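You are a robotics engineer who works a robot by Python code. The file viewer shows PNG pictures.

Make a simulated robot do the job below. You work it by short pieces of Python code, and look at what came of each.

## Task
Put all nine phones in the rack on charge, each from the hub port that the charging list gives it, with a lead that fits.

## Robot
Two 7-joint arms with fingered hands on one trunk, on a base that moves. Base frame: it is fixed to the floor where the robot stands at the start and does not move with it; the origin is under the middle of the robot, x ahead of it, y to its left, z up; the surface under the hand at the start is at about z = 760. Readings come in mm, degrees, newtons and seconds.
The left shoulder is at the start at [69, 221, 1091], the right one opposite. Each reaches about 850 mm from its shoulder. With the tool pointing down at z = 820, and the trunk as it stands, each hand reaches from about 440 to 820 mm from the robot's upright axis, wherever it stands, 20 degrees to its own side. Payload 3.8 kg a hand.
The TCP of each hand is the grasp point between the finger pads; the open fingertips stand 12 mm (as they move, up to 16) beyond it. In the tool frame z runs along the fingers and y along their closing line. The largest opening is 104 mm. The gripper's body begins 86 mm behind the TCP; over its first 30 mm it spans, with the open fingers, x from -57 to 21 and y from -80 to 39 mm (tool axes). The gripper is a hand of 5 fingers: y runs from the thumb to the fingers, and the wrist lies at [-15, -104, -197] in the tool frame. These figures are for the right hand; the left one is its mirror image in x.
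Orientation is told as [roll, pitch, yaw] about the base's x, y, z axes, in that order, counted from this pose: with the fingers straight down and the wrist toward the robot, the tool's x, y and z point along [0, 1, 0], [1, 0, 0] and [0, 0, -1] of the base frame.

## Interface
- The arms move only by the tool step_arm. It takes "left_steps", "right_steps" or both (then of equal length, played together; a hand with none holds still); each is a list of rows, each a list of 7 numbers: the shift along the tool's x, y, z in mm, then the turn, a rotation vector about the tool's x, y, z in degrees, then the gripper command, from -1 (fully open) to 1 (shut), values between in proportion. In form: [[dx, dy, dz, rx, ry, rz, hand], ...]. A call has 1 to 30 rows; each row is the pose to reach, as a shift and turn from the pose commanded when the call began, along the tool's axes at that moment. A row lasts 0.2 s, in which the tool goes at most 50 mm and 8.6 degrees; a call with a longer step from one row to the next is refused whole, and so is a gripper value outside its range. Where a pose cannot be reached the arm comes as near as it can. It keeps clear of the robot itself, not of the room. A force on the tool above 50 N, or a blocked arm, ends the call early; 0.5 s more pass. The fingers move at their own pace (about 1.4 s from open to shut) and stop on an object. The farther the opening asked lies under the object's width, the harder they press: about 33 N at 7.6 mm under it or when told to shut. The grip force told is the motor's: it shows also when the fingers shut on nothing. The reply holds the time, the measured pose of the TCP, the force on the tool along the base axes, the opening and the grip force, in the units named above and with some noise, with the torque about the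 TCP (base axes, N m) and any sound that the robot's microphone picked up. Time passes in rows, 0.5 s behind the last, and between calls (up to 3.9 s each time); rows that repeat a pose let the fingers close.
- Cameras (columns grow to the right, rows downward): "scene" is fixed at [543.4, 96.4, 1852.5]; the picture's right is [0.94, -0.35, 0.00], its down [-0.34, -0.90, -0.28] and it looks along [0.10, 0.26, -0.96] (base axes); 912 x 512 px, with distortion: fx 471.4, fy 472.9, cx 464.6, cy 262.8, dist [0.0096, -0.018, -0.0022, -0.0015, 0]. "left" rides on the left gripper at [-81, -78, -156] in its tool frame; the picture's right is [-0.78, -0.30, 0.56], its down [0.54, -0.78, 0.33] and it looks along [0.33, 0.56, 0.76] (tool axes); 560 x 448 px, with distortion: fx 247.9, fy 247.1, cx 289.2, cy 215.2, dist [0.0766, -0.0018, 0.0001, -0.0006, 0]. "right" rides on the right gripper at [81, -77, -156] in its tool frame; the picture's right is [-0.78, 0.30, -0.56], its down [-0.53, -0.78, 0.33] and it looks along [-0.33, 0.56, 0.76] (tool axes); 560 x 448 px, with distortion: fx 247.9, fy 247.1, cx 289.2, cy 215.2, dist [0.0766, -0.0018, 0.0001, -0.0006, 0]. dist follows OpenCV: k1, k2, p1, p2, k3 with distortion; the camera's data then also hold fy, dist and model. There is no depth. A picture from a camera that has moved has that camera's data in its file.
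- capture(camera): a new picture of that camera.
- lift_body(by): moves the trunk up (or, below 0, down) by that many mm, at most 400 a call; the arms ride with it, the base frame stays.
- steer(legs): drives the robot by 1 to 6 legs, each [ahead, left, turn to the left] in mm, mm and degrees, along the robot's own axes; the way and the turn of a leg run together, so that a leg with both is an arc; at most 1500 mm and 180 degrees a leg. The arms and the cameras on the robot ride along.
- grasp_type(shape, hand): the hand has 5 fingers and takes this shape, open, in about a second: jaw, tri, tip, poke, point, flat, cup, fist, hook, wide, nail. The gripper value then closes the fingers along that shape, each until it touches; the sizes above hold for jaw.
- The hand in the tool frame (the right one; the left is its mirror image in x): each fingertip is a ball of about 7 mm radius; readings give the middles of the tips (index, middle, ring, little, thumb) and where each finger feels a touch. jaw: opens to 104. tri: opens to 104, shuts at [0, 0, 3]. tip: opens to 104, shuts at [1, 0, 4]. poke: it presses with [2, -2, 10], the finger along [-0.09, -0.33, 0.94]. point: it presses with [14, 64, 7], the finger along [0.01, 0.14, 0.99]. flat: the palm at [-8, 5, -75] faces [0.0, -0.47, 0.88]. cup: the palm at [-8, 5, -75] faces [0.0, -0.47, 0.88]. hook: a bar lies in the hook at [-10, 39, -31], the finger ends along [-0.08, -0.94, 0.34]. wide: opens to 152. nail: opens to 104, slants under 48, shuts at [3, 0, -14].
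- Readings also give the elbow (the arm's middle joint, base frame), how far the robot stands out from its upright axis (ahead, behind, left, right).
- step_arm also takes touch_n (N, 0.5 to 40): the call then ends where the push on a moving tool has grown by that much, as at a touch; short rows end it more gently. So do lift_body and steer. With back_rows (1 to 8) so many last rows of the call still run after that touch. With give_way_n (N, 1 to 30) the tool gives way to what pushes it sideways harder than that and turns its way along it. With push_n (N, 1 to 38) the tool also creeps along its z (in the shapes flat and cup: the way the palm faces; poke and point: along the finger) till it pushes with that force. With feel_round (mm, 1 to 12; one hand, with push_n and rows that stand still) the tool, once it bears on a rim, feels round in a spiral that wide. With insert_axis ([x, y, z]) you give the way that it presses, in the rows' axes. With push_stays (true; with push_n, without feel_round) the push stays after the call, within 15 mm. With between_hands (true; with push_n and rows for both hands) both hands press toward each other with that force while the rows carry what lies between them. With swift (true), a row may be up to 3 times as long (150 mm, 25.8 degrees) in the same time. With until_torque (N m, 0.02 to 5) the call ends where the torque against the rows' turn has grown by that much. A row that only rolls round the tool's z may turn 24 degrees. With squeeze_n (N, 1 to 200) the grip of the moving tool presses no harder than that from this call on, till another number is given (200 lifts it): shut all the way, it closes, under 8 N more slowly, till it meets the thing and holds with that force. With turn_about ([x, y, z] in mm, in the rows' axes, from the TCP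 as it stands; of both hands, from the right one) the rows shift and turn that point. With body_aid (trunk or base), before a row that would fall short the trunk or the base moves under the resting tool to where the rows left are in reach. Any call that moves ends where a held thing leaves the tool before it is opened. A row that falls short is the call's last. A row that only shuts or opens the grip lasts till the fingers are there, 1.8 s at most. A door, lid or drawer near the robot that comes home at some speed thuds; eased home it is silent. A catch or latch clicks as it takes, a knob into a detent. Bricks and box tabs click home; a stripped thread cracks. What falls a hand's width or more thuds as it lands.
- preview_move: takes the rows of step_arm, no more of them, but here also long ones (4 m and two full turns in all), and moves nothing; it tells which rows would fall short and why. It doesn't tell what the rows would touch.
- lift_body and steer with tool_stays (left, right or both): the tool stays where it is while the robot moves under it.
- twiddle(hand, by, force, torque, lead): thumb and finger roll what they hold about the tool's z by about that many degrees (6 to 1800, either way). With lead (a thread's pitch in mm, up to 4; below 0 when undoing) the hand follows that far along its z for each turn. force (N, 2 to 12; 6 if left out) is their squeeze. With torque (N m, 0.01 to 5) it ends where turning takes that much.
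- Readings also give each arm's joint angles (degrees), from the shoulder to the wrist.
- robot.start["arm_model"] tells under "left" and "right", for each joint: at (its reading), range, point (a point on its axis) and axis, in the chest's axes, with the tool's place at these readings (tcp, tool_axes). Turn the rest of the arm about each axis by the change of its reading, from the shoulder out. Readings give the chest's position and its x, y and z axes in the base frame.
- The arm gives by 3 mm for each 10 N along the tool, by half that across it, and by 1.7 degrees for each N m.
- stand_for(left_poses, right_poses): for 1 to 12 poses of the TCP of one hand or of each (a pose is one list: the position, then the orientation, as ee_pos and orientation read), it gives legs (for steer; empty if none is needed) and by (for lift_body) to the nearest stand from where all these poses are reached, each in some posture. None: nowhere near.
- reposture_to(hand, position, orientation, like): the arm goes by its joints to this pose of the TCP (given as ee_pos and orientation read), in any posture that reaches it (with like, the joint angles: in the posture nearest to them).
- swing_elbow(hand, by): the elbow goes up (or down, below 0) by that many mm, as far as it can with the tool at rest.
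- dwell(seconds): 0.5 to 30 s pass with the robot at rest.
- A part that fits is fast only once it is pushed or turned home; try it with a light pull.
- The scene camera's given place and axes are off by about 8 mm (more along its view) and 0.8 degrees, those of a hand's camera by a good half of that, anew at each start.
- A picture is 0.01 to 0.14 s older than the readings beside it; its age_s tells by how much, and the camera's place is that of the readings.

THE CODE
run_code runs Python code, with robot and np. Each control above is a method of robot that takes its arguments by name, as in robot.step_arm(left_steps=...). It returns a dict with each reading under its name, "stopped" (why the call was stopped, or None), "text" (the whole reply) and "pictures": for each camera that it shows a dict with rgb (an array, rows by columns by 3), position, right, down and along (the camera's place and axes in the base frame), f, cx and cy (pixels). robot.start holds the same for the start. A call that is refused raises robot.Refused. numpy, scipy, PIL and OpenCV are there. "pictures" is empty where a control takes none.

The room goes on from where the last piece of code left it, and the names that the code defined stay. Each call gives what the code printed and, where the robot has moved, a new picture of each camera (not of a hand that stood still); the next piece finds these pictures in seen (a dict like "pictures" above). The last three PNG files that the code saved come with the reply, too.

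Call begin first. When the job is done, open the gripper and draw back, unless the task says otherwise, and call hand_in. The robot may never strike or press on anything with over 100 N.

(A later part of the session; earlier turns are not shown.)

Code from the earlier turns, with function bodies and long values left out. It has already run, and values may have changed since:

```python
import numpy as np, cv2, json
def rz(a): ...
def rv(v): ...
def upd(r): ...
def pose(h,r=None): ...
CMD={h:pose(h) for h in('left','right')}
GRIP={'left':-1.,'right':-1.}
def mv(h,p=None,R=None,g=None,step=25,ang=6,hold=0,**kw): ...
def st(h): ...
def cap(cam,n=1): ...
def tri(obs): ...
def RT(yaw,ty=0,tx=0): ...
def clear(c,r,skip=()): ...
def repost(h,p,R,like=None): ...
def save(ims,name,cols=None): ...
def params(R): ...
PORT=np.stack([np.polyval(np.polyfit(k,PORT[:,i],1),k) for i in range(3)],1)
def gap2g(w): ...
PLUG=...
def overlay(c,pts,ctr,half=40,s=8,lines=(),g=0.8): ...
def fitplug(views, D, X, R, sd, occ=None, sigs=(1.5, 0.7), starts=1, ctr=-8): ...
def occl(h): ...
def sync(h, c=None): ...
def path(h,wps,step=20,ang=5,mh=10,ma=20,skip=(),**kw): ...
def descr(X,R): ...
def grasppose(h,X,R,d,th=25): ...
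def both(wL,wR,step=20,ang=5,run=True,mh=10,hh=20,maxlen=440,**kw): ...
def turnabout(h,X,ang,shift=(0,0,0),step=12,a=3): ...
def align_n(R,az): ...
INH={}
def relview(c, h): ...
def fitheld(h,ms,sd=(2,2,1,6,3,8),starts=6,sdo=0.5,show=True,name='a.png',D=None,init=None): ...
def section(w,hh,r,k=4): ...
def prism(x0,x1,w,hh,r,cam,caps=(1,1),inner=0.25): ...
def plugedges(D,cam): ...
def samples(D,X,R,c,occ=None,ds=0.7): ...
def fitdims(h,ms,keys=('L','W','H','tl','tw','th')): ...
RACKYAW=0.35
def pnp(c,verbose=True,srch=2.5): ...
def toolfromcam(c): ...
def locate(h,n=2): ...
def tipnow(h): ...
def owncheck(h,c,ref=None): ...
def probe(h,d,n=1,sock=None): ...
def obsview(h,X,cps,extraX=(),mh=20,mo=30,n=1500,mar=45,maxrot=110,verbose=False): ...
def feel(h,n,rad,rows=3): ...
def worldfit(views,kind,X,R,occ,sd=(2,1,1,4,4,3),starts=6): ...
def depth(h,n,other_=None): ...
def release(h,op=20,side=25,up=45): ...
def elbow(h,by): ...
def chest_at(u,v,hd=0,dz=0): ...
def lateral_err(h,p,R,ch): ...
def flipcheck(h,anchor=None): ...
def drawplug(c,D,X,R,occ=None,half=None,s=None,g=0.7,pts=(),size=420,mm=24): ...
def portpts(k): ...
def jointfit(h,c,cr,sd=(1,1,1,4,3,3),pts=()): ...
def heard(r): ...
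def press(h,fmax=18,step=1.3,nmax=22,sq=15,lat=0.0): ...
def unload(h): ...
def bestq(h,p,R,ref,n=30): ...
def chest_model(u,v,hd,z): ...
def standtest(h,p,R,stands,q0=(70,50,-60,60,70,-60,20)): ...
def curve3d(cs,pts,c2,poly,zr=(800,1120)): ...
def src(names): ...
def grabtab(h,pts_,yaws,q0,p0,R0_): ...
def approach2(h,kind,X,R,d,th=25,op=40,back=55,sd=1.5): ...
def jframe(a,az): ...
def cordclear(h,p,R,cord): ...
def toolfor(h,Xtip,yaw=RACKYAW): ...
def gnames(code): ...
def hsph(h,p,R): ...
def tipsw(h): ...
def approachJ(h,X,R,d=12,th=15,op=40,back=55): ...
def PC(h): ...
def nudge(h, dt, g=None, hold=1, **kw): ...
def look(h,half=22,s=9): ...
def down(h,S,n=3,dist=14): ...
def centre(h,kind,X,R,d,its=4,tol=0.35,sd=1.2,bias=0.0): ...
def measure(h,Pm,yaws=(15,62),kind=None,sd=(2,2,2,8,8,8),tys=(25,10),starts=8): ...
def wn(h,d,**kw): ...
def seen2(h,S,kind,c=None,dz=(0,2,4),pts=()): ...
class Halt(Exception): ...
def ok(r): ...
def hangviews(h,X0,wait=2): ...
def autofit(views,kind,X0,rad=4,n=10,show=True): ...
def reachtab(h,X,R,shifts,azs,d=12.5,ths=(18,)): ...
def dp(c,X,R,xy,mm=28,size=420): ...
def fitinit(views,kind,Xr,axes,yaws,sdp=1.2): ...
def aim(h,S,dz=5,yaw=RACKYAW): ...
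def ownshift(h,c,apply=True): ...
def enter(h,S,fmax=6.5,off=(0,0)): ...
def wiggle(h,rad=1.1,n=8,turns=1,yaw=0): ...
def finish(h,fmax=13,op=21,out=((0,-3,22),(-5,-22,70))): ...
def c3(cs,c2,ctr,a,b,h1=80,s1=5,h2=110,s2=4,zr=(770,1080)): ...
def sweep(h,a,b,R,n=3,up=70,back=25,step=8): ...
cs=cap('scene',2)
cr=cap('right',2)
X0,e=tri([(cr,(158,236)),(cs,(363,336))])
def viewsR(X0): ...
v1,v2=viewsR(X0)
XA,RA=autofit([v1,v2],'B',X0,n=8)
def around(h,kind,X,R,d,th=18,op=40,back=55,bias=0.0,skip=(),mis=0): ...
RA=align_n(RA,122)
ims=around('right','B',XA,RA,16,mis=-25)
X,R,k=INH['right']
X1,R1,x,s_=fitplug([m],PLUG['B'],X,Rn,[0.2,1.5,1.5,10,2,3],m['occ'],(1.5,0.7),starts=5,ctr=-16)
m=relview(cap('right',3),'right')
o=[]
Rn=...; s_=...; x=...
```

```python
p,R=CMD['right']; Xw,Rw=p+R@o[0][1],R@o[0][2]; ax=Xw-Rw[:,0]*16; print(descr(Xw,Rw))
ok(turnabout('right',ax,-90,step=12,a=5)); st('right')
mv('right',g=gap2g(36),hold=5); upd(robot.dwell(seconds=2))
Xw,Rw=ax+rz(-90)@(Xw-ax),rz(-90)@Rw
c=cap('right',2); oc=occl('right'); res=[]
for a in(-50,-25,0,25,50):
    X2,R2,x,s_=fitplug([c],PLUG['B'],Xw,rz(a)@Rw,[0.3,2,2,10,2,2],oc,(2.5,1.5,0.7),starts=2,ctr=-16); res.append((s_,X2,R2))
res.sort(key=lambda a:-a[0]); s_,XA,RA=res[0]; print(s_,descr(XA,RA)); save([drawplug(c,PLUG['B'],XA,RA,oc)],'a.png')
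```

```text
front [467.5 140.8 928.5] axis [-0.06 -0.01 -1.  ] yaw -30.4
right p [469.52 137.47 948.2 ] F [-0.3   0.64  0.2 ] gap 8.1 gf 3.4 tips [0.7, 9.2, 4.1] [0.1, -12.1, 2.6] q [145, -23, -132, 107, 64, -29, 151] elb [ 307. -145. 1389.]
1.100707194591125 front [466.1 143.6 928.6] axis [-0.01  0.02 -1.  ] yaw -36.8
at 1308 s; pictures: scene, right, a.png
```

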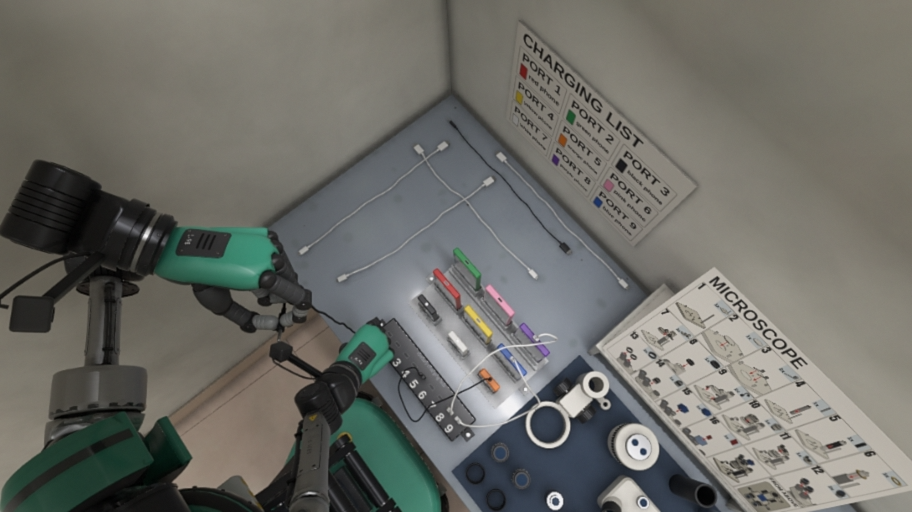

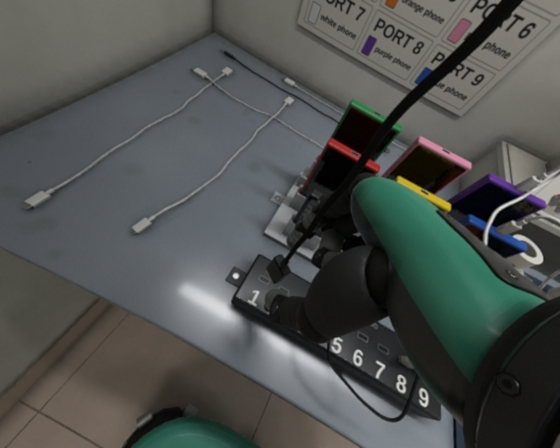

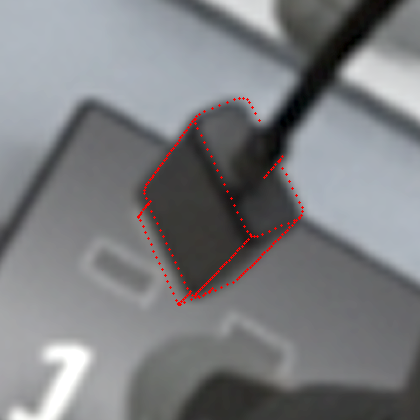

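```python
p,R=CMD['right']; ok(path('right',[(p+[10,-70,30],R),(np.array([520,-10,1060.]),RT(15,20))],step=15)); st('right')
q=bestq('right',np.array([520,-20,1060.]),RT(15,20),[90,25,-85,105,55,-60,70]); print(q)
repost('right',np.array([520,-20,1060.]),RT(15,20),q)
X0=XA+[0,0,12]; sh=np.array([30,10,0.]); ok(turnabout('left',X0,35,sh,step=12,a=4)); X0=X0+sh; upd(robot.dwell(seconds=4))
v1,v2=hangviews('right',X0); XA,RA=autofit([v1,v2],'B',X0,n=8,rad=5)
```

```text
right p [ 518.83   -8.71 1059.7 ] F [-0.56  0.52  0.5 ] gap 36.0 gf 0.0 tips [-0.4, 24.3, 3.4] [0.3, -25.8, 4.2] q [139, 28, -126, 121, 79, -34, 93] elb [ 328. -393. 1376.]
[ 93.08  39.83 -81.24 121.91  63.88 -66.98  77.72]
 None
right p [ 519.46  -18.81 1060.  ] F [-0.01  0.85  0.3 ] gap 36.0 gf 0.0 tips [-0.4, 24.3, 3.4] [0.3, -25.8, 4.2] q [91, 40, -79, 122, 63, -68, 77] elb [ 364. -444. 1192.]
[(565, '] yaw 4.0'), (561, '] yaw 7.3'), (561, '] yaw 8.0')] 1.46
front [496.8 150.6 926.8] axis [-0.03  0.02 -1.  ] yaw 4.4
at 1328 s; pictures: scene, right, left, a.png
```

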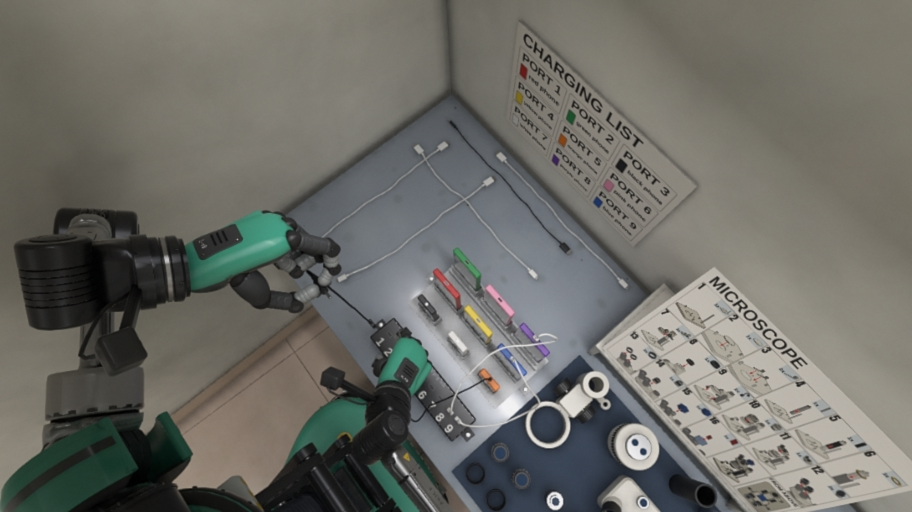

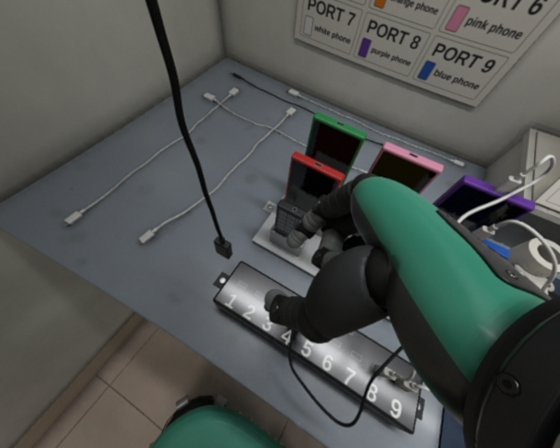

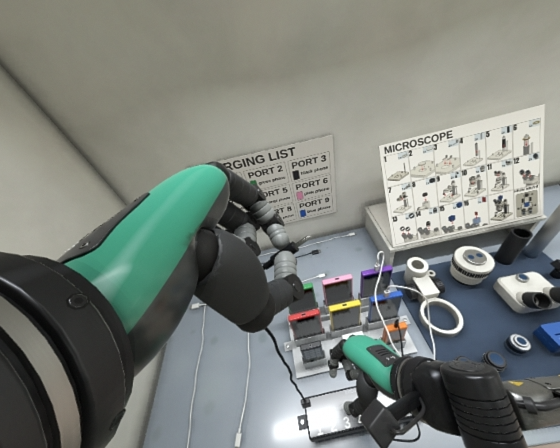

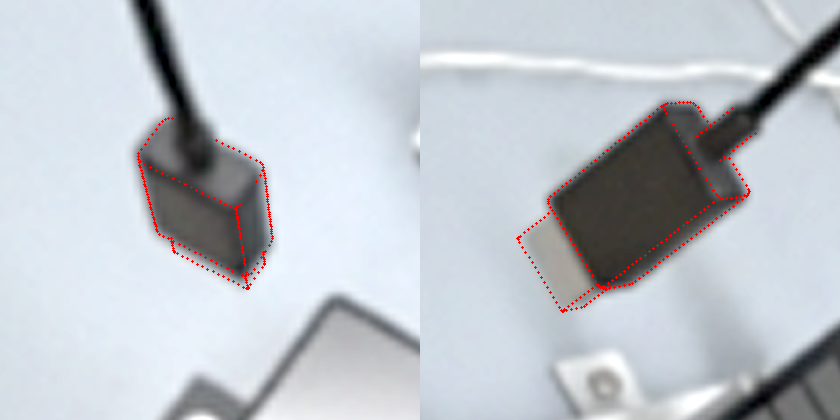

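```python
st('left'); st('right')
RA=align_n(RA,4); print(descr(XA,RA))
ims=around('right','B',XA,RA,16,th=20)
```

```text
left p [ 507.52  109.21 1348.9 ] F [-0.34 -0.94 -0.6 ] gap 2.3 gf 5.9 tips [-4.3, 5.9, -13.7] [-2.7, -11.2, -14.6] q [100, 59, -36, 119, 84, -95, 71] elb [ 290.  406. 1238.]
right p [496.28  83.17 985.6 ] F [0.22 0.03 0.7 ] gap 36.0 gf 0.1 tips [-0.4, 24.3, 3.4] [0.3, -25.8, 4.2] q [78, 23, -82, 115, 45, -67, 93] elb [ 395. -365. 1125.]
front [496.8 150.6 926.8] axis [-0.03  0.02 -1.  ] yaw 4.4
grasp [497.83 149.03 945.84] [ 3.77 21.51  1.58]
in [-0.13  0.16  1.62  3.11  2.25  0.24] 1.42
off [ 0.07  1.02 -1.04] score 1.52
off [ 0.03 -0.53 -0.49] score 1.49
right p [499.21 146.81 944.4 ] F [-0.07 -0.19  0.1 ] gap 27.5 gf 0.2 tips [-0.6, 18.7, 3.9] [0.4, -19.4, 2.0] q [77, 5, -88, 101, 36, -76, 101] elb [ 403. -274. 1112.]
at 1334 s; pictures: scene, right, a.png
```

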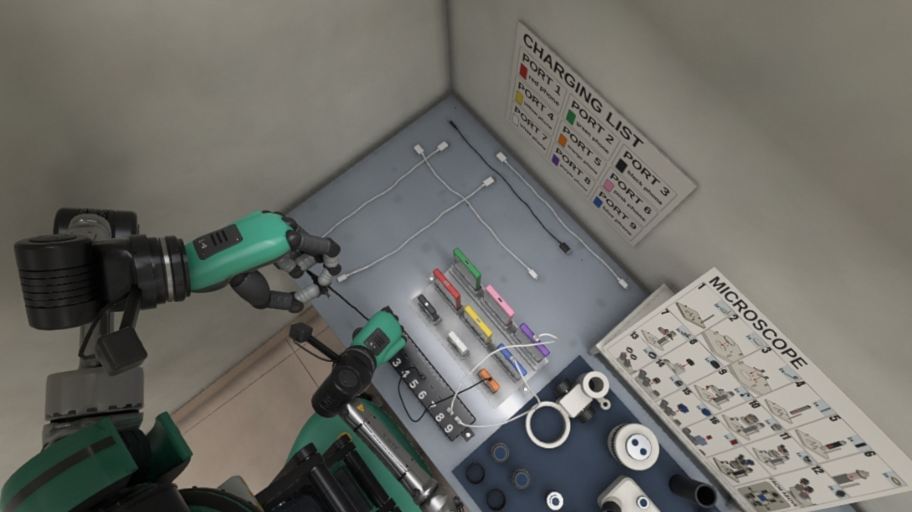

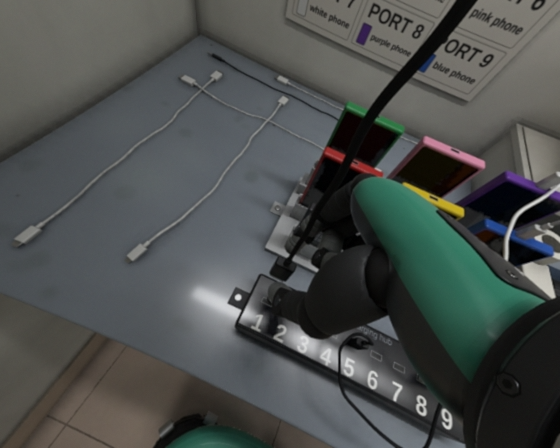

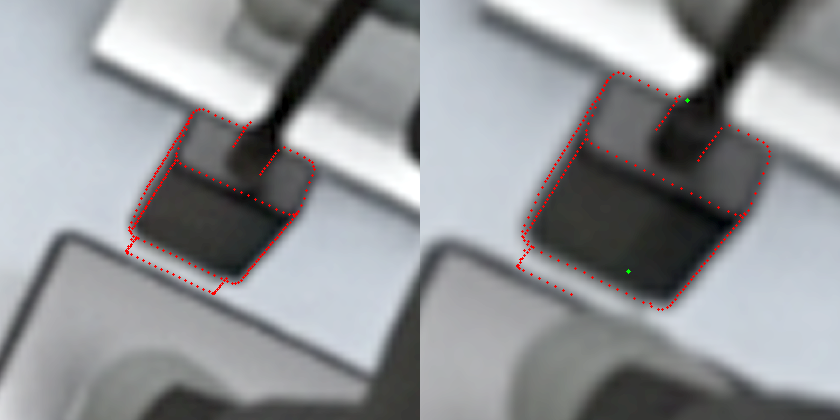

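```python
r=nudge('right',[0,0,0],g=1,hold=6,squeeze_n=7); save([look('right')],'a.png'); st('right'); st('left')
```

```text
3.3 7.3 [2.1, 7.0, 3.9] [0.7, -12.8, 3.0] [[2.4, 2.2, 4.9], None, None, None, [1.6, -5.9, 3.0]] shift [-0.    0.53 -0.49]
right p [499.28 147.32 945.8 ] F [0.13 1.55 0.8 ] gap 3.3 gf 7.3 tips [2.1, 7.0, 3.9] [0.7, -12.8, 3.0] q [77, 5, -88, 101, 36, -76, 101] elb [ 403. -274. 1112.]
left p [ 507.52  109.21 1348.9 ] F [ 0.48 -1.34 -0.8 ] gap 2.4 gf 5.8 tips [-4.3, 5.9, -13.7] [-2.7, -11.2, -14.6] q [100, 59, -36, 119, 84, -95, 71] elb [ 290.  406. 1238.]
at 1337 s; pictures: scene, right, a.png
```

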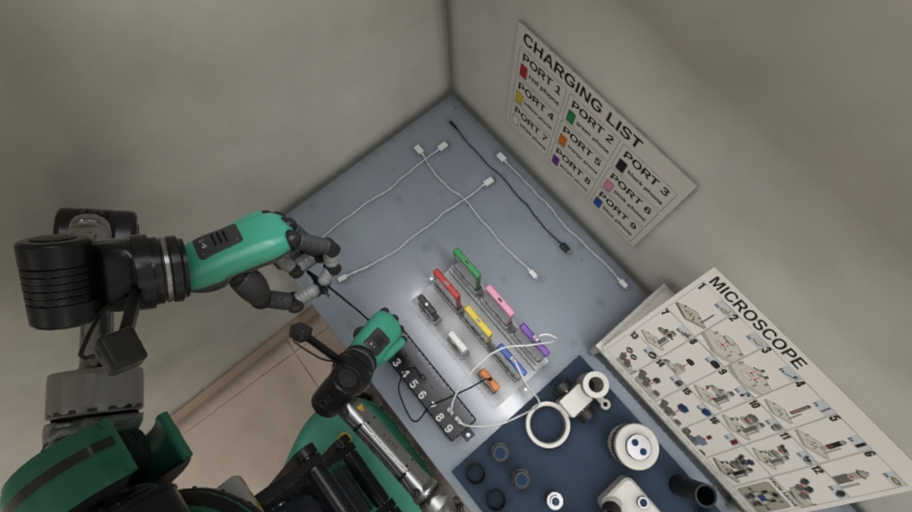

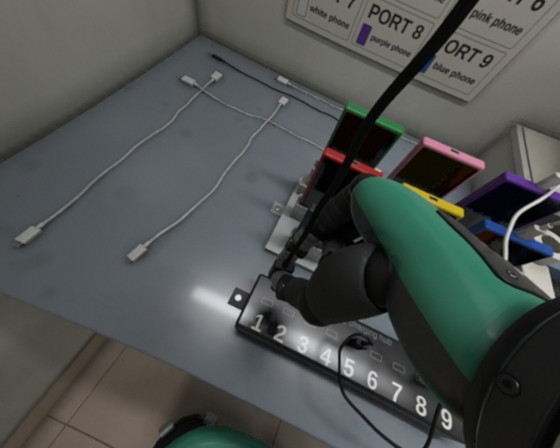

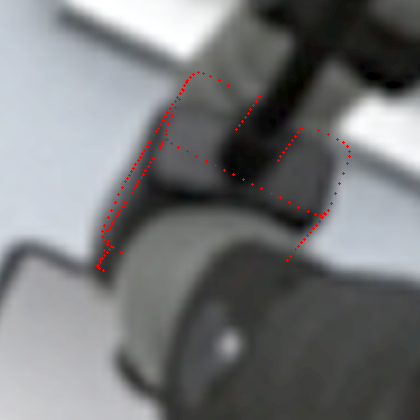

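```python
print(params(CMD['left'][1]),params(CMD['right'][1]))
wL=[(np.array([480,170,1320.]),RT(-35,-15,-15)),(np.array([570,320,1210.]),RT(-55,15,-10)),(np.array([640,360,1060.]),RT(-60,40))]
wR=[(np.array([480,100,995.]),RT(10,20)),(np.array([520,70,1040.]),RT(30,5)),(np.array([550,70,1170.]),RT(45,-25))]
r=both(wL,wR,step=16,maxlen=410); st('left'); st('right')
```

```text
[ -0.15 -28.14 -15.11] [ 3.71 21.45  1.54]
left p [ 641.02  359.56 1060.2 ] F [ 0.17 -0.7   0.1 ] gap 2.4 gf 6.2 tips [-4.3, 5.9, -13.7] [-2.7, -11.2, -14.6] q [41, 88, -31, 104, 93, -43, -59] elb [ 170.  457. 1193.]
right p [ 550.58   68.4  1170.8 ] F [-0.5   0.39 -0.9 ] gap 3.9 gf 7.5 tips [2.6, 5.5, 4.1] [0.8, -11.5, 3.0] q [111, 5, -79, 93, 65, -88, 34] elb [ 407. -278. 1287.]
at 1344 s; pictures: scene, right, left
```

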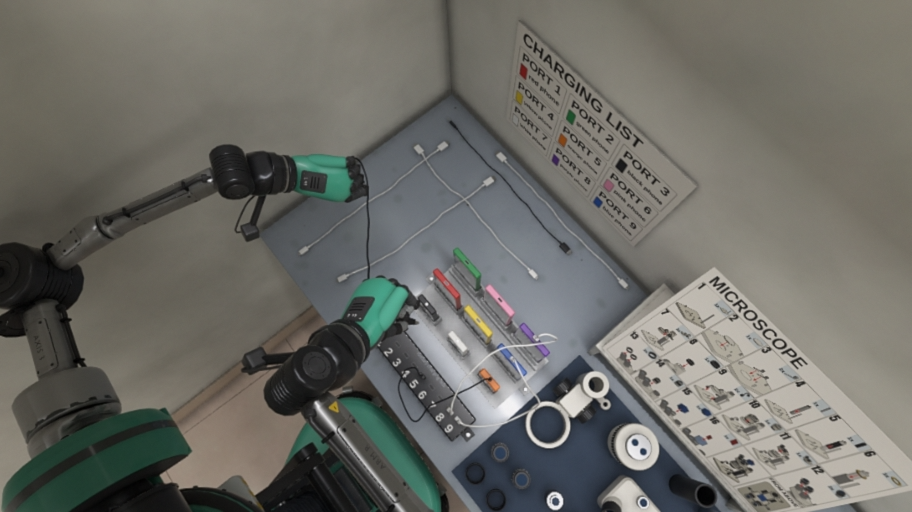

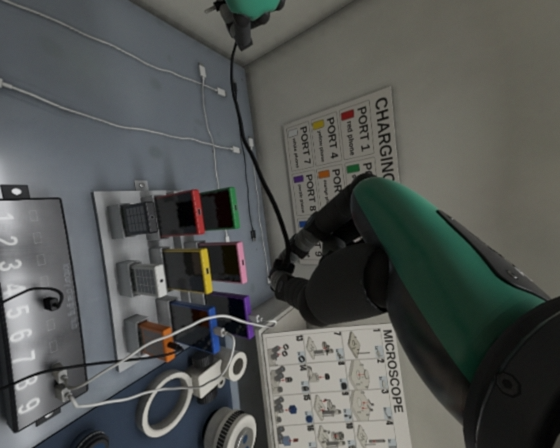

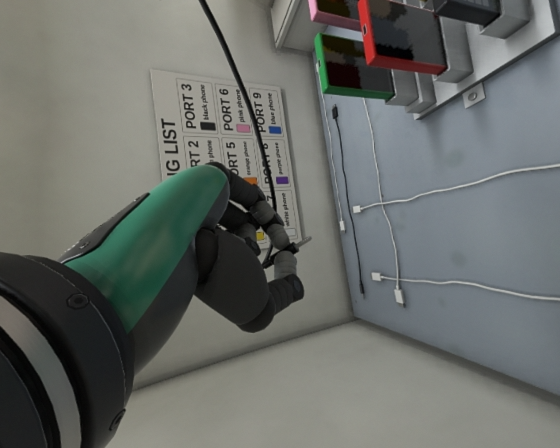

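```python
elbow('left',-90)
wL=[(np.array([625,310,965.]),RT(-72,55)),(np.array([568,232,935.]),RT(-82,65))]
wR=[(np.array([570,130,1250.]),RT(62,-50)),(np.array([578,185,1300.]),RT(70,-62))]
r=both(wL,wR,step=14,maxlen=385); st('left'); st('right')
```

```text
None
left p [ 639.02  360.49 1059.9 ] F [0.14 0.69 0.5 ] gap 2.4 gf 5.6 tips [-4.3, 5.9, -13.7] [-2.7, -11.2, -14.6] q [19, 69, 3, 104, 79, -60, -61] elb [ 182.  436. 1107.]
left p [568.45 231.63 935.7 ] F [-0.15  0.48 -0.7 ] gap 2.4 gf 6.7 tips [-4.3, 5.9, -13.7] [-2.7, -11.2, -14.6] q [-23, 48, 14, 125, 78, -29, -105] elb [  66.  388. 1018.]
right p [ 581.47  184.91 1299.1 ] F [ 0.26  0.44 -0.4 ] gap 3.9 gf 6.8 tips [2.6, 5.5, 4.1] [0.8, -11.5, 3.0] q [131, -14, -88, 71, 61, -70, 5] elb [ 348. -181. 1364.]
at 1349 s; pictures: scene, right, left
```

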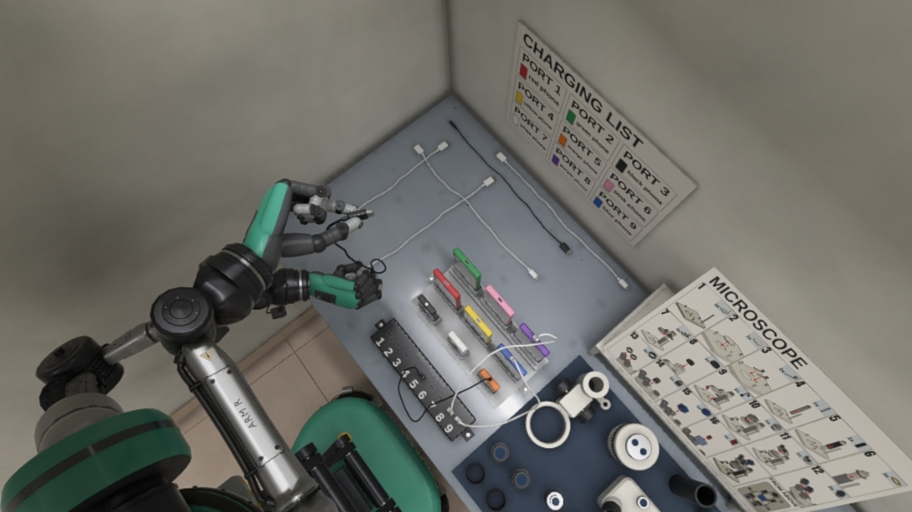

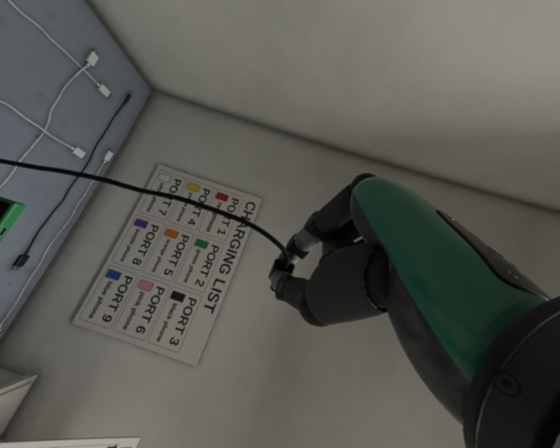

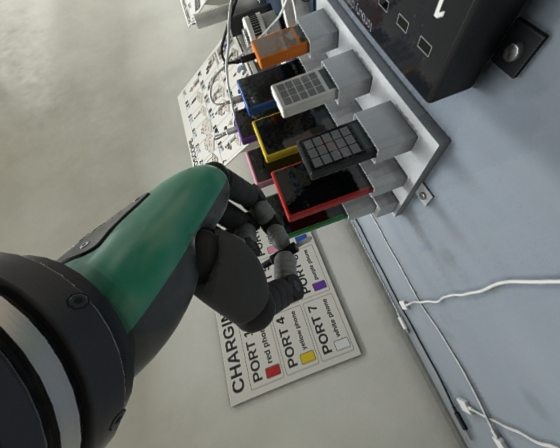

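```python
cs=cap('scene',3); cl=cap('left',2); cr=cap('right',2)
p=pose('left')[0]
save([overlay(cs,[],p+[0,0,0],50,5,g=0.7),overlay(cl,[],p+CMD['left'][1]@[0,0,-14],50,5,g=0.6)],'a.png')
```

```text
at 1349 s; pictures: a.png
```

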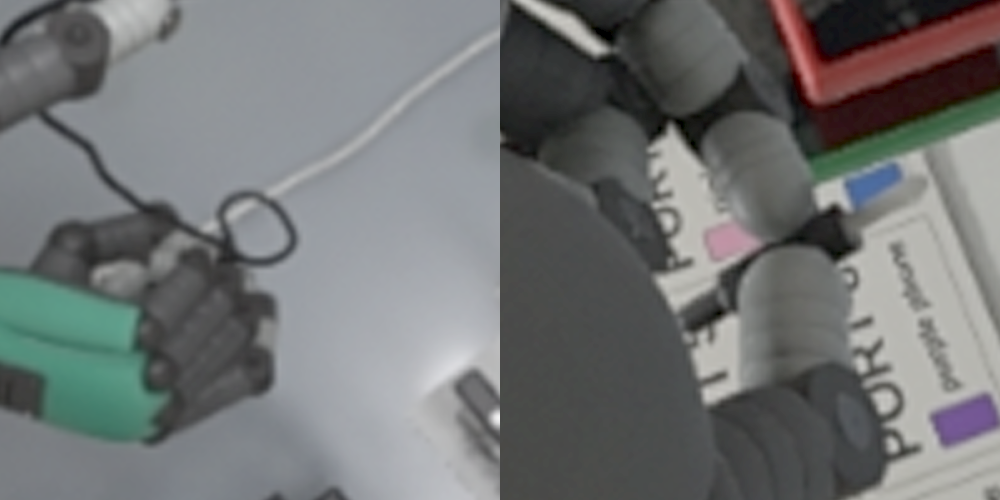

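```python
mv('left',g=gap2g(38),hold=4); p,R=CMD['left']
r=path('left',[(p+[-45,0,22],R),(p+[-55,50,45],RT(-55,25)),(np.array([540,350,990.]),RT(-20,-5))],step=12,ang=5); st('left'); st('right')
upd(robot.grasp_type(shape='tip',hand='left')); GRIP['left']=-1; mv('left',g=gap2g(36),hold=3)
upd(robot.dwell(seconds=4))
```

```text
left p [540.96 350.03 990.8 ] F [-0.09  0.03  0.5 ] gap 37.0 gf 0.1 tips [-1.2, 26.3, -14.6] [-0.3, -27.1, -15.2] q [-6, 68, 23, 108, 83, -71, -9] elb [ 138.  441. 1098.]
right p [ 581.5   185.01 1298.9 ] F [0.13 0.06 0.7 ] gap 4.1 gf 7.3 tips [2.5, 6.9, 3.8] [0.4, -11.1, 3.3] q [131, -14, -88, 71, 61, -70, 5] elb [ 348. -181. 1364.]
at 1364 s; pictures: scene, left
```

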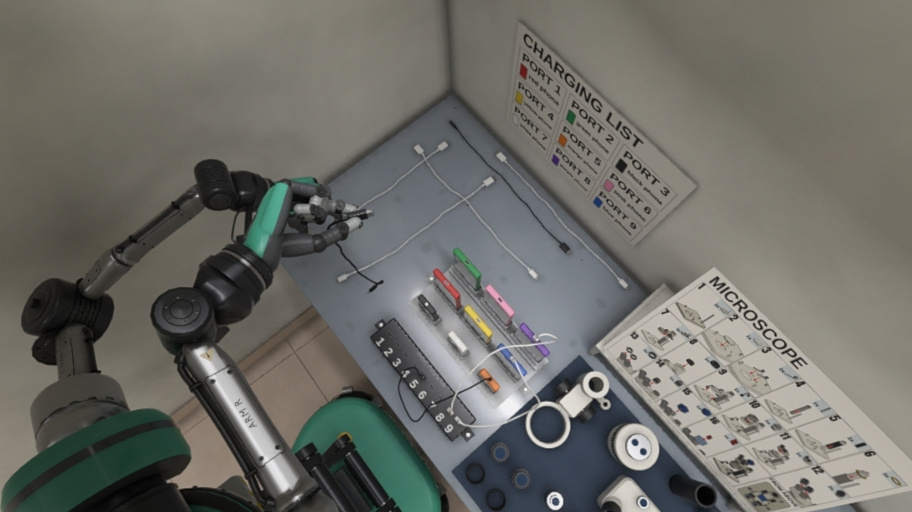

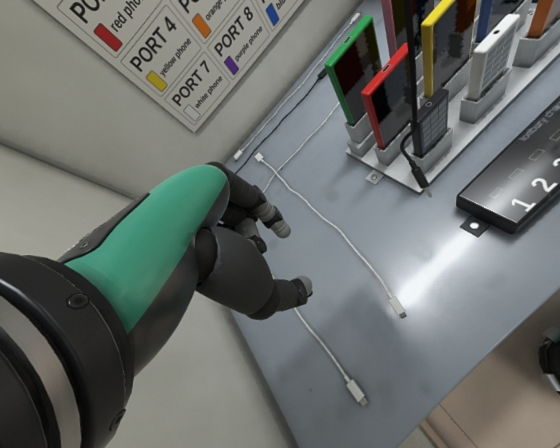

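```python
cs=cap('scene',2); cl=cap('left',2)
X0,e=tri([(cs,(373,287)),(cl,(420,178))]); print(X0,e)
vs=hangviews('left',X0,wait=3)
XJ,RJ=autofit(list(vs),'J',X0); st('left')
```

```text
[540.67 215.47 909.51] [0.8, 1.9]
[(419, '] yaw 2.5'), (401, '] yaw 7.4'), (389, ' yaw 10.6')] 1.41
front [533.9 217.3 902.3] axis [-0.6   0.18 -0.78] yaw 2.8
left p [540.14 285.75 954.5 ] F [-0.29 -0.22 -0.7 ] gap 35.4 gf 0.0 tips [0.0, 24.6, 4.4] [-0.6, -26.3, 3.2] q [0, 59, 14, 105, 88, -71, 4] elb [ 146.  419. 1053.]
at 1371 s; pictures: scene, left, a.png
```

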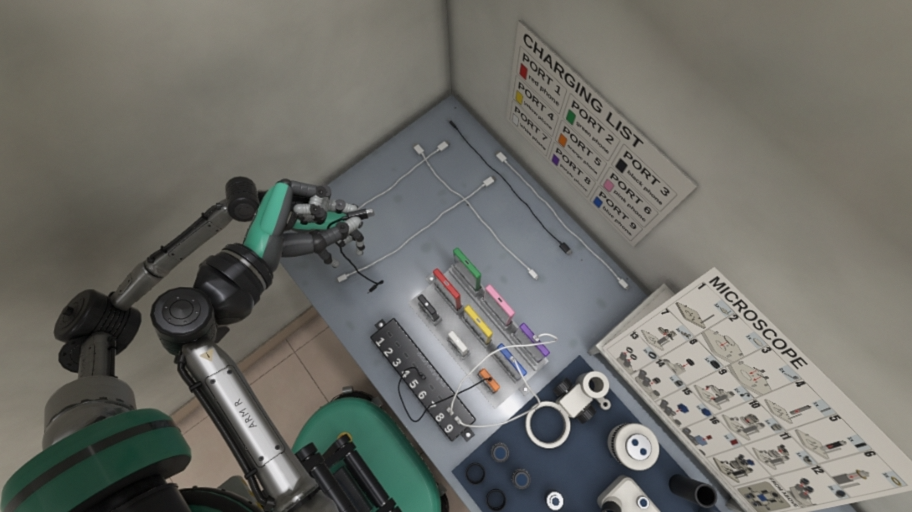

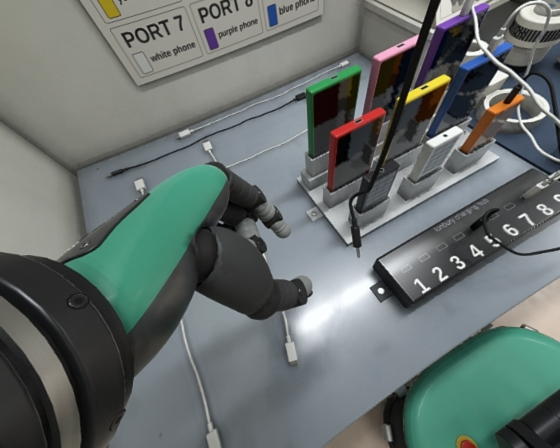

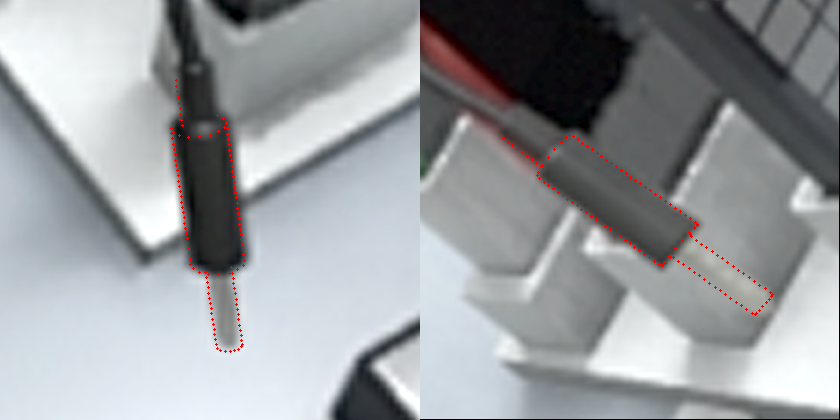

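```python
reachtab('left',XJ,jframe(RJ[:,0],-25),[np.zeros(3),np.array([-40,0,0.]),np.array([-60,40,0.])],[-70.0+1e-9,-55.0,-40.0,-25.0,-10.0,10.0],d=12.5,ths=(23,))
for az in (-70,-55,-40,-25,-10):
    pg,Rg=grasppose('left',XJ,jframe(RJ[:,0],az),12.5,23); print(az,pg.round(),params(Rg).round())
```

```text
[0. 0. 0.] -69/23:-- -55/23:m10 c51 -40/23:m10 c51 -25/23:m10 c51 -10/23:m10 c51 10/23:m11 c56
[-40.   0.   0.] -69/23:-- -55/23:m11 c64 -40/23:m11 c64 -25/23:m11 c64 -10/23:m11 c64 10/23:m11 c51
[-60.  40.   0.] -69/23:m2 c65 -55/23:m11 c63 -40/23:m11 c63 -25/23:m11 c63 -10/23:m11 c63 10/23:m16 c44
-70 [544. 214. 914.] [-56. -53.  32.]
-55 [544. 215. 914.] [-39. -46.  39.]
-40 [544. 215. 914.] [-24. -36.  43.]
-25 [544. 215. 914.] [-10. -24.  43.]
-10 [544. 216. 914.] [  4. -12.  39.]
at 1371 s; pictures: none, as the robot has not moved
```

```python
RJ2=jframe(RJ[:,0],-20)
ims=around('left','J',XJ,RJ2,12.5,th=23,bias=0.5)
```

```text
grasp [543.99 215.53 914.13] [ -4.87 -20.1   41.87]
in [-0.06 -2.44  0.89  0.    0.    0.  ] 1.1
off [-0.91  0.86 -2.56] score 1.12
off [ 0.05  0.74 -0.06] score 1.13
off [ 0.05 -0.26  0.16] score 1.1
left p [543.73 213.3  912.3 ] F [-0.24 -0.66 -0.2 ] gap 23.8 gf 0.0 tips [-1.2, 18.7, 3.3] [0.7, -20.4, 2.8] q [46, 46, -30, 83, 76, -103, 15] elb [ 288.  359. 1056.]
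at 1379 s; pictures: scene, left, a.png
```

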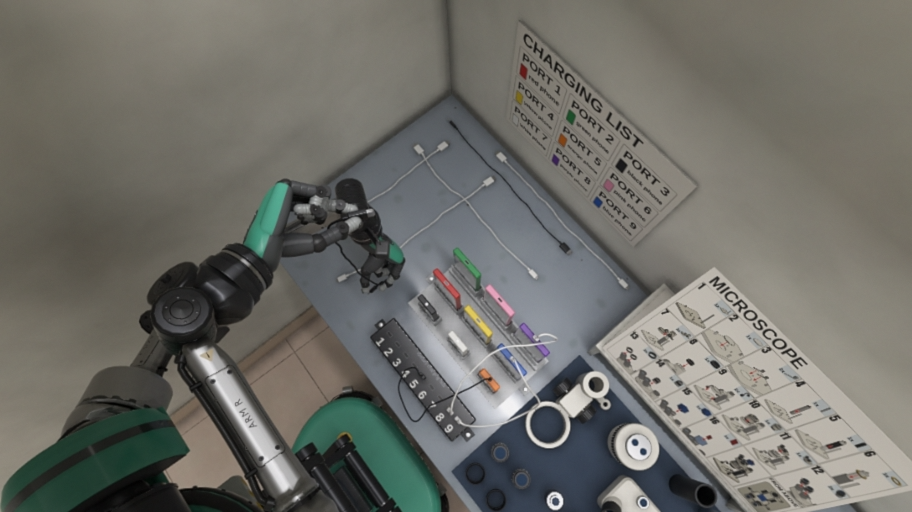

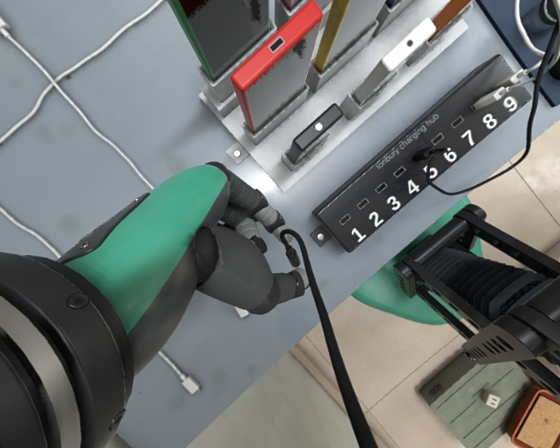

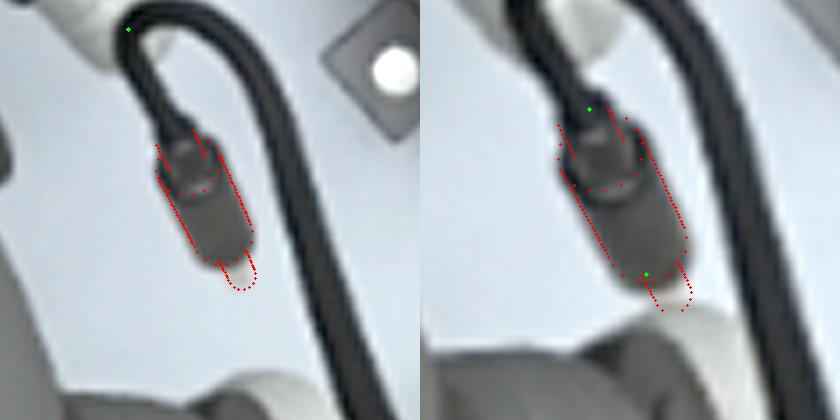

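```python
r=nudge('left',[0,0,0],g=1,hold=6,squeeze_n=7); save([look('left')],'a.png'); st('left'); st('right')
```

```text
4.7 6.1 [-0.3, 8.0, 4.0] [0.1, -9.6, 2.6] [[-0.6, 4.3, 4.4], None, None, None, [-1.6, -4.0, 2.6]] shift [-0.01  0.42  1.6 ]
left p [543.73 213.3  912.4 ] F [-0.13 -0.38  0.2 ] gap 4.7 gf 6.1 tips [-0.3, 8.0, 4.0] [0.1, -9.6, 2.6] q [46, 46, -30, 83, 76, -103, 15] elb [ 288.  359. 1056.]
right p [ 579.66  186.41 1299.  ] F [-0.03 -0.09  0.5 ] gap 3.0 gf 7.1 tips [1.6, 6.6, 4.9] [1.7, -11.5, 2.8] q [131, -14, -88, 71, 61, -70, 5] elb [ 348. -181. 1364.]
at 1381 s; pictures: scene, left, a.png
```

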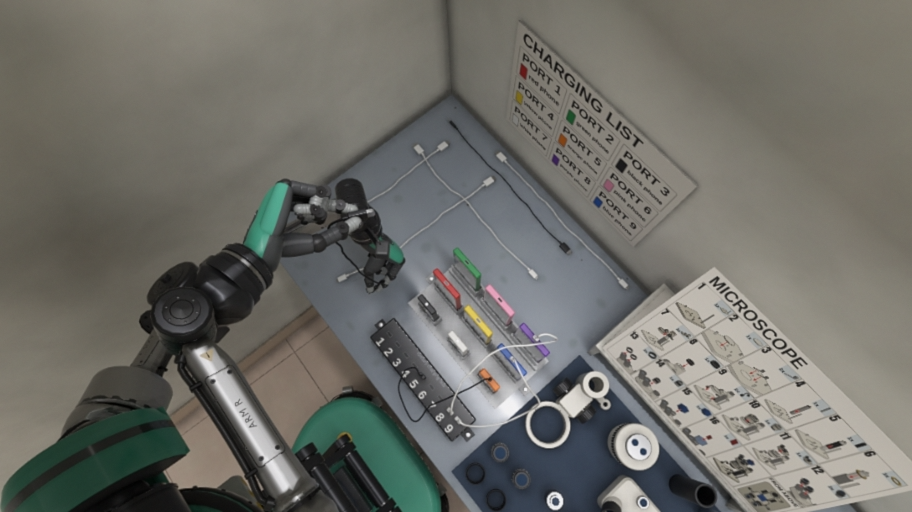

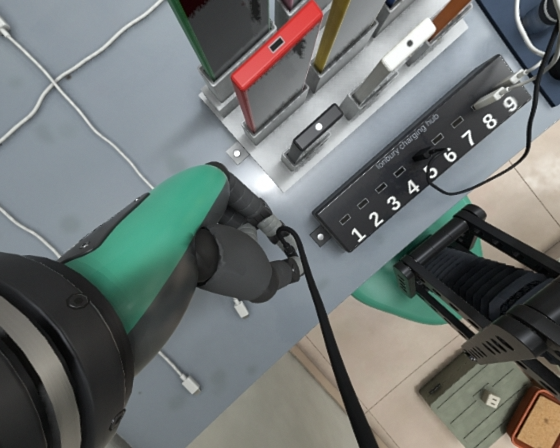

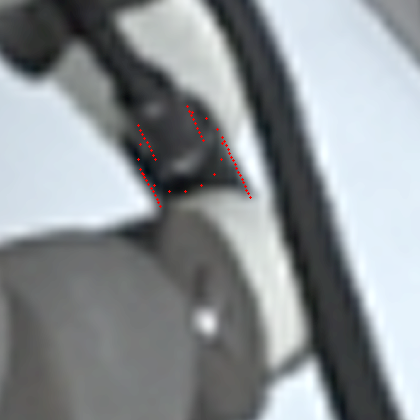

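```python
Pm=np.array([660,0,1180.])
wL=[(np.array([570,235,990.]),RT(-15,-5,15)),(np.array([660,190,1090.]),RT(-20,0,-30)),(Pm+[61,110,-25],RT(-20,0,-60))]
wR=[(np.array([590,100,1285.]),RT(55,-35)),(np.array([630,20,1240.]),RT(35,0)),(Pm,RT(15,25))]
r=both(wL,wR,step=16,maxlen=400); st('left'); st('right')
if r is not None and not r['stopped']: measure('right',Pm)
```

```text
left p [ 721.05  109.02 1154.5 ] F [-0.75  0.27 -0.8 ] gap 4.6 gf 7.2 tips [-0.3, 8.0, 4.0] [0.1, -9.6, 2.6] q [30, 33, -14, 113, 26, -29, 16] elb [258. 320. 991.]
right p [ 659.47    1.7  1180.7 ] F [ 0.77  0.36 -0.2 ] gap 2.9 gf 6.7 tips [1.6, 6.6, 4.9] [0.1, -11.5, 3.1] q [106, 24, -80, 81, 87, -63, 53] elb [ 394. -372. 1264.]
fits [(-1349, [-8.6, -3.0, 26.6]), (-1337, [-8.6, -3.1, 26.7]), (-1337, [-8.4, -3.1, 26.7])] delta [ 0.71  0.23 -1.45 -6.55  0.48 -5.73] offs [ 0.48  0.52  0.13  0.15 -0.53  0.69]
tip [-8.6  -2.99 26.61] axis [-0.42 -0.06  0.91] n [0.02 1.   0.08] pinch [-16.07  -0.9   -1.08]
at 1390 s; pictures: scene, right, left, a.png
```

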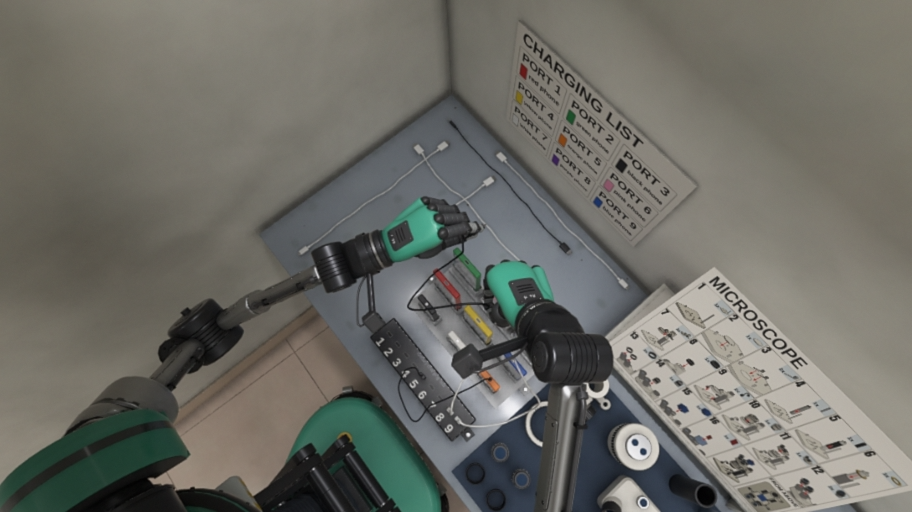

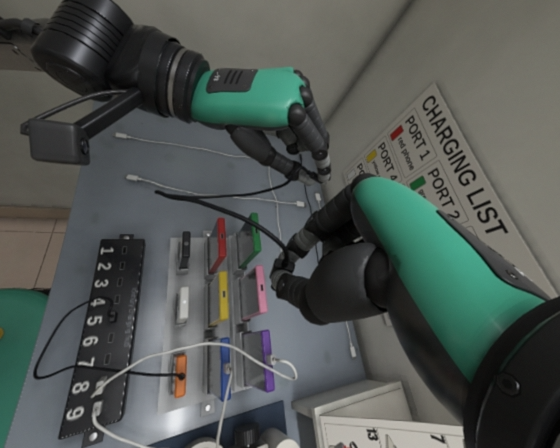

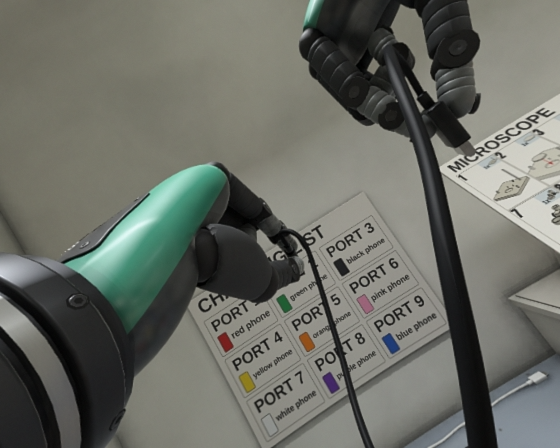

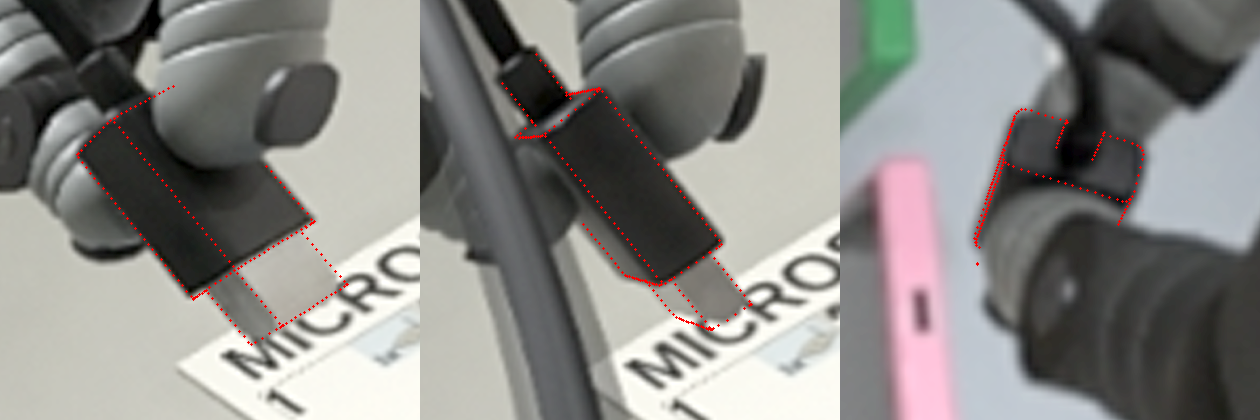

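```python
S=PORT[6]; print(S,RACKYAW)
for off in ([0,32,110],[0,32,30],[0,30,12],[0,0,8],[0,0,-8]):
    p,R=toolfor('right',S+off); print(off,p.round(1),params(R).round(1),clear(*hsph('right',p,R)),clear(*hsph('right',p,R),skip=('hub',)))
```

```text
[506.51 -36.81 795.93] 0.35
[0, 32, 110] [507.6  -8.3 933.8] [-0.9 24.9 -4. ] (77.9, 'porange', 15) (77.9, 'porange', 15)
[0, 32, 30] [507.6  -8.3 853.8] [-0.9 24.9 -4. ] (23.0, 'p5', 5) (23.0, 'p5', 5)
[0, 30, 12] [507.6 -10.3 835.8] [-0.9 24.9 -4. ] (17.4, 'p5', 5) (17.4, 'p5', 5)
[0, 0, 8] [507.6 -40.3 831.8] [-0.9 24.9 -4. ] (16.2, 'p8', 0) (16.2, 'p8', 0)
[0, 0, -8] [507.6 -40.3 815.8] [-0.9 24.9 -4. ] (3.7, 'p8', 14) (3.7, 'p8', 14)
at 1390 s; pictures: none, as the robot has not moved
```

```python
p,R=toolfor('right',S+[0,32,110])
wR=[(np.array([580,-15,1090.]),RT(25,20)),(np.array([515,-8,1000.]),R),(p,R)]
wL=[(np.array([680,140,1150.]),RT(-17,-10,-40)),(np.array([600,130,1120.]),RT(-12,-25,-15)),(np.array([570,110,1100.]),RT(-10,-30))]
r=both(wL,wR,step=16,maxlen=380); st('left'); st('right')
```

```text
left p [ 568.94  110.48 1099.4 ] F [-1.2   0.22  0.3 ] gap 5.9 gf 6.9 tips [-1.7, 7.8, 3.3] [0.1, -9.6, 2.6] q [40, 44, -10, 117, 70, -88, 38] elb [ 274.  362. 1048.]
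right p [508.47  -9.46 934.7 ] F [ 0.95 -0.02  0.  ] gap 2.9 gf 7.1 tips [1.6, 6.6, 4.9] [1.0, -10.6, 3.3] q [81, 36, -98, 126, 26, -69, 113] elb [ 365. -423. 1145.]
at 1395 s; pictures: scene, right, left
```

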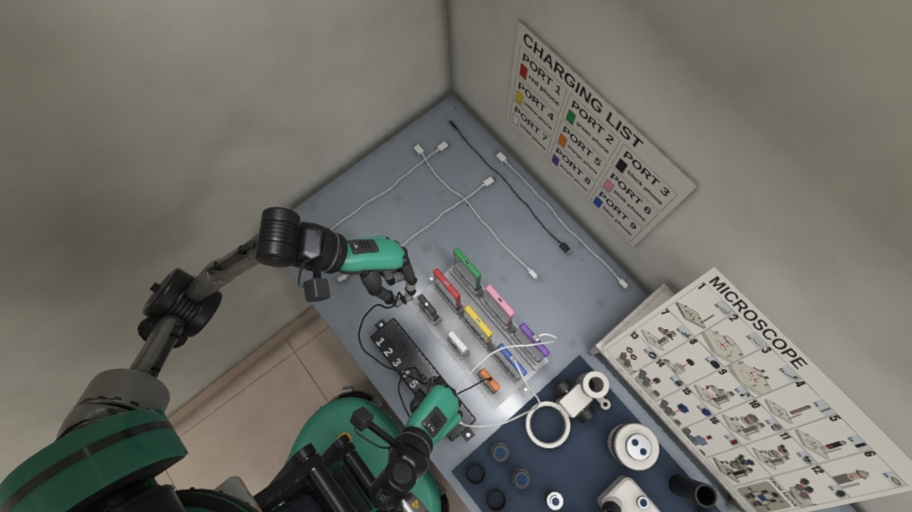

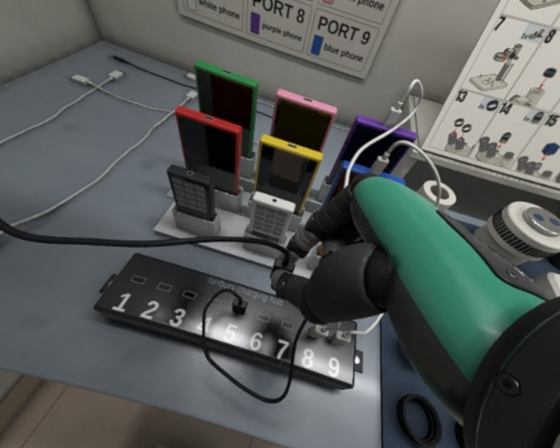

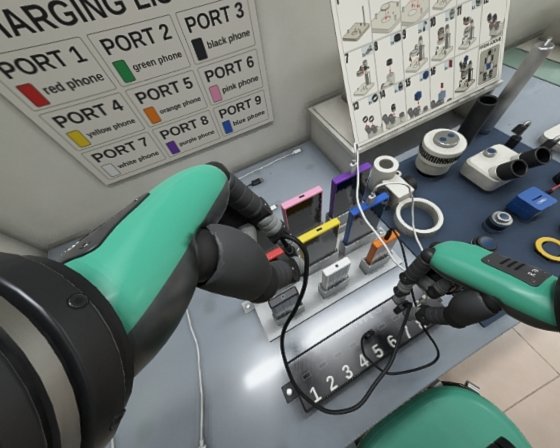

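```python
w=[toolfor('right',S+o) for o in ([0,28,40],[0,24,16],[0,0,10])]
r=path('right',w,step=8,mh=8,touch_n=5); print(r and r['stopped']); st('right')
if r is not None and not r['stopped']:
    c=aim('right',S); ims=ownshift('right',c)
    save(ims+[overlay(c,[S,tipnow('right')],S,40,5,g=0.6)],'a.png')
```

```text
None
right p [509.4 -40.7 832.3] F [ 0.13  0.38 -0.2 ] gap 2.4 gf 7.5 tips [1.0, 5.7, 4.2] [0.3, -10.8, 2.8] q [72, 39, -106, 119, 10, -58, 118] elb [ 345. -443. 1105.]
pnp ['white', 1, 2, 3, 5, 6, 7, 9] [ 0.74  0.01 -0.22  0.    0.1   0.03] rms 0.09
tip-sock [-0.33  0.61  5.08]
own view: ref [-0.   -0.11  0.03 -0.08  0.    0.28] now [ 0.   -0.45 -1.13  1.31  0.    0.76]
at 1400 s; pictures: scene, right, a.png
```

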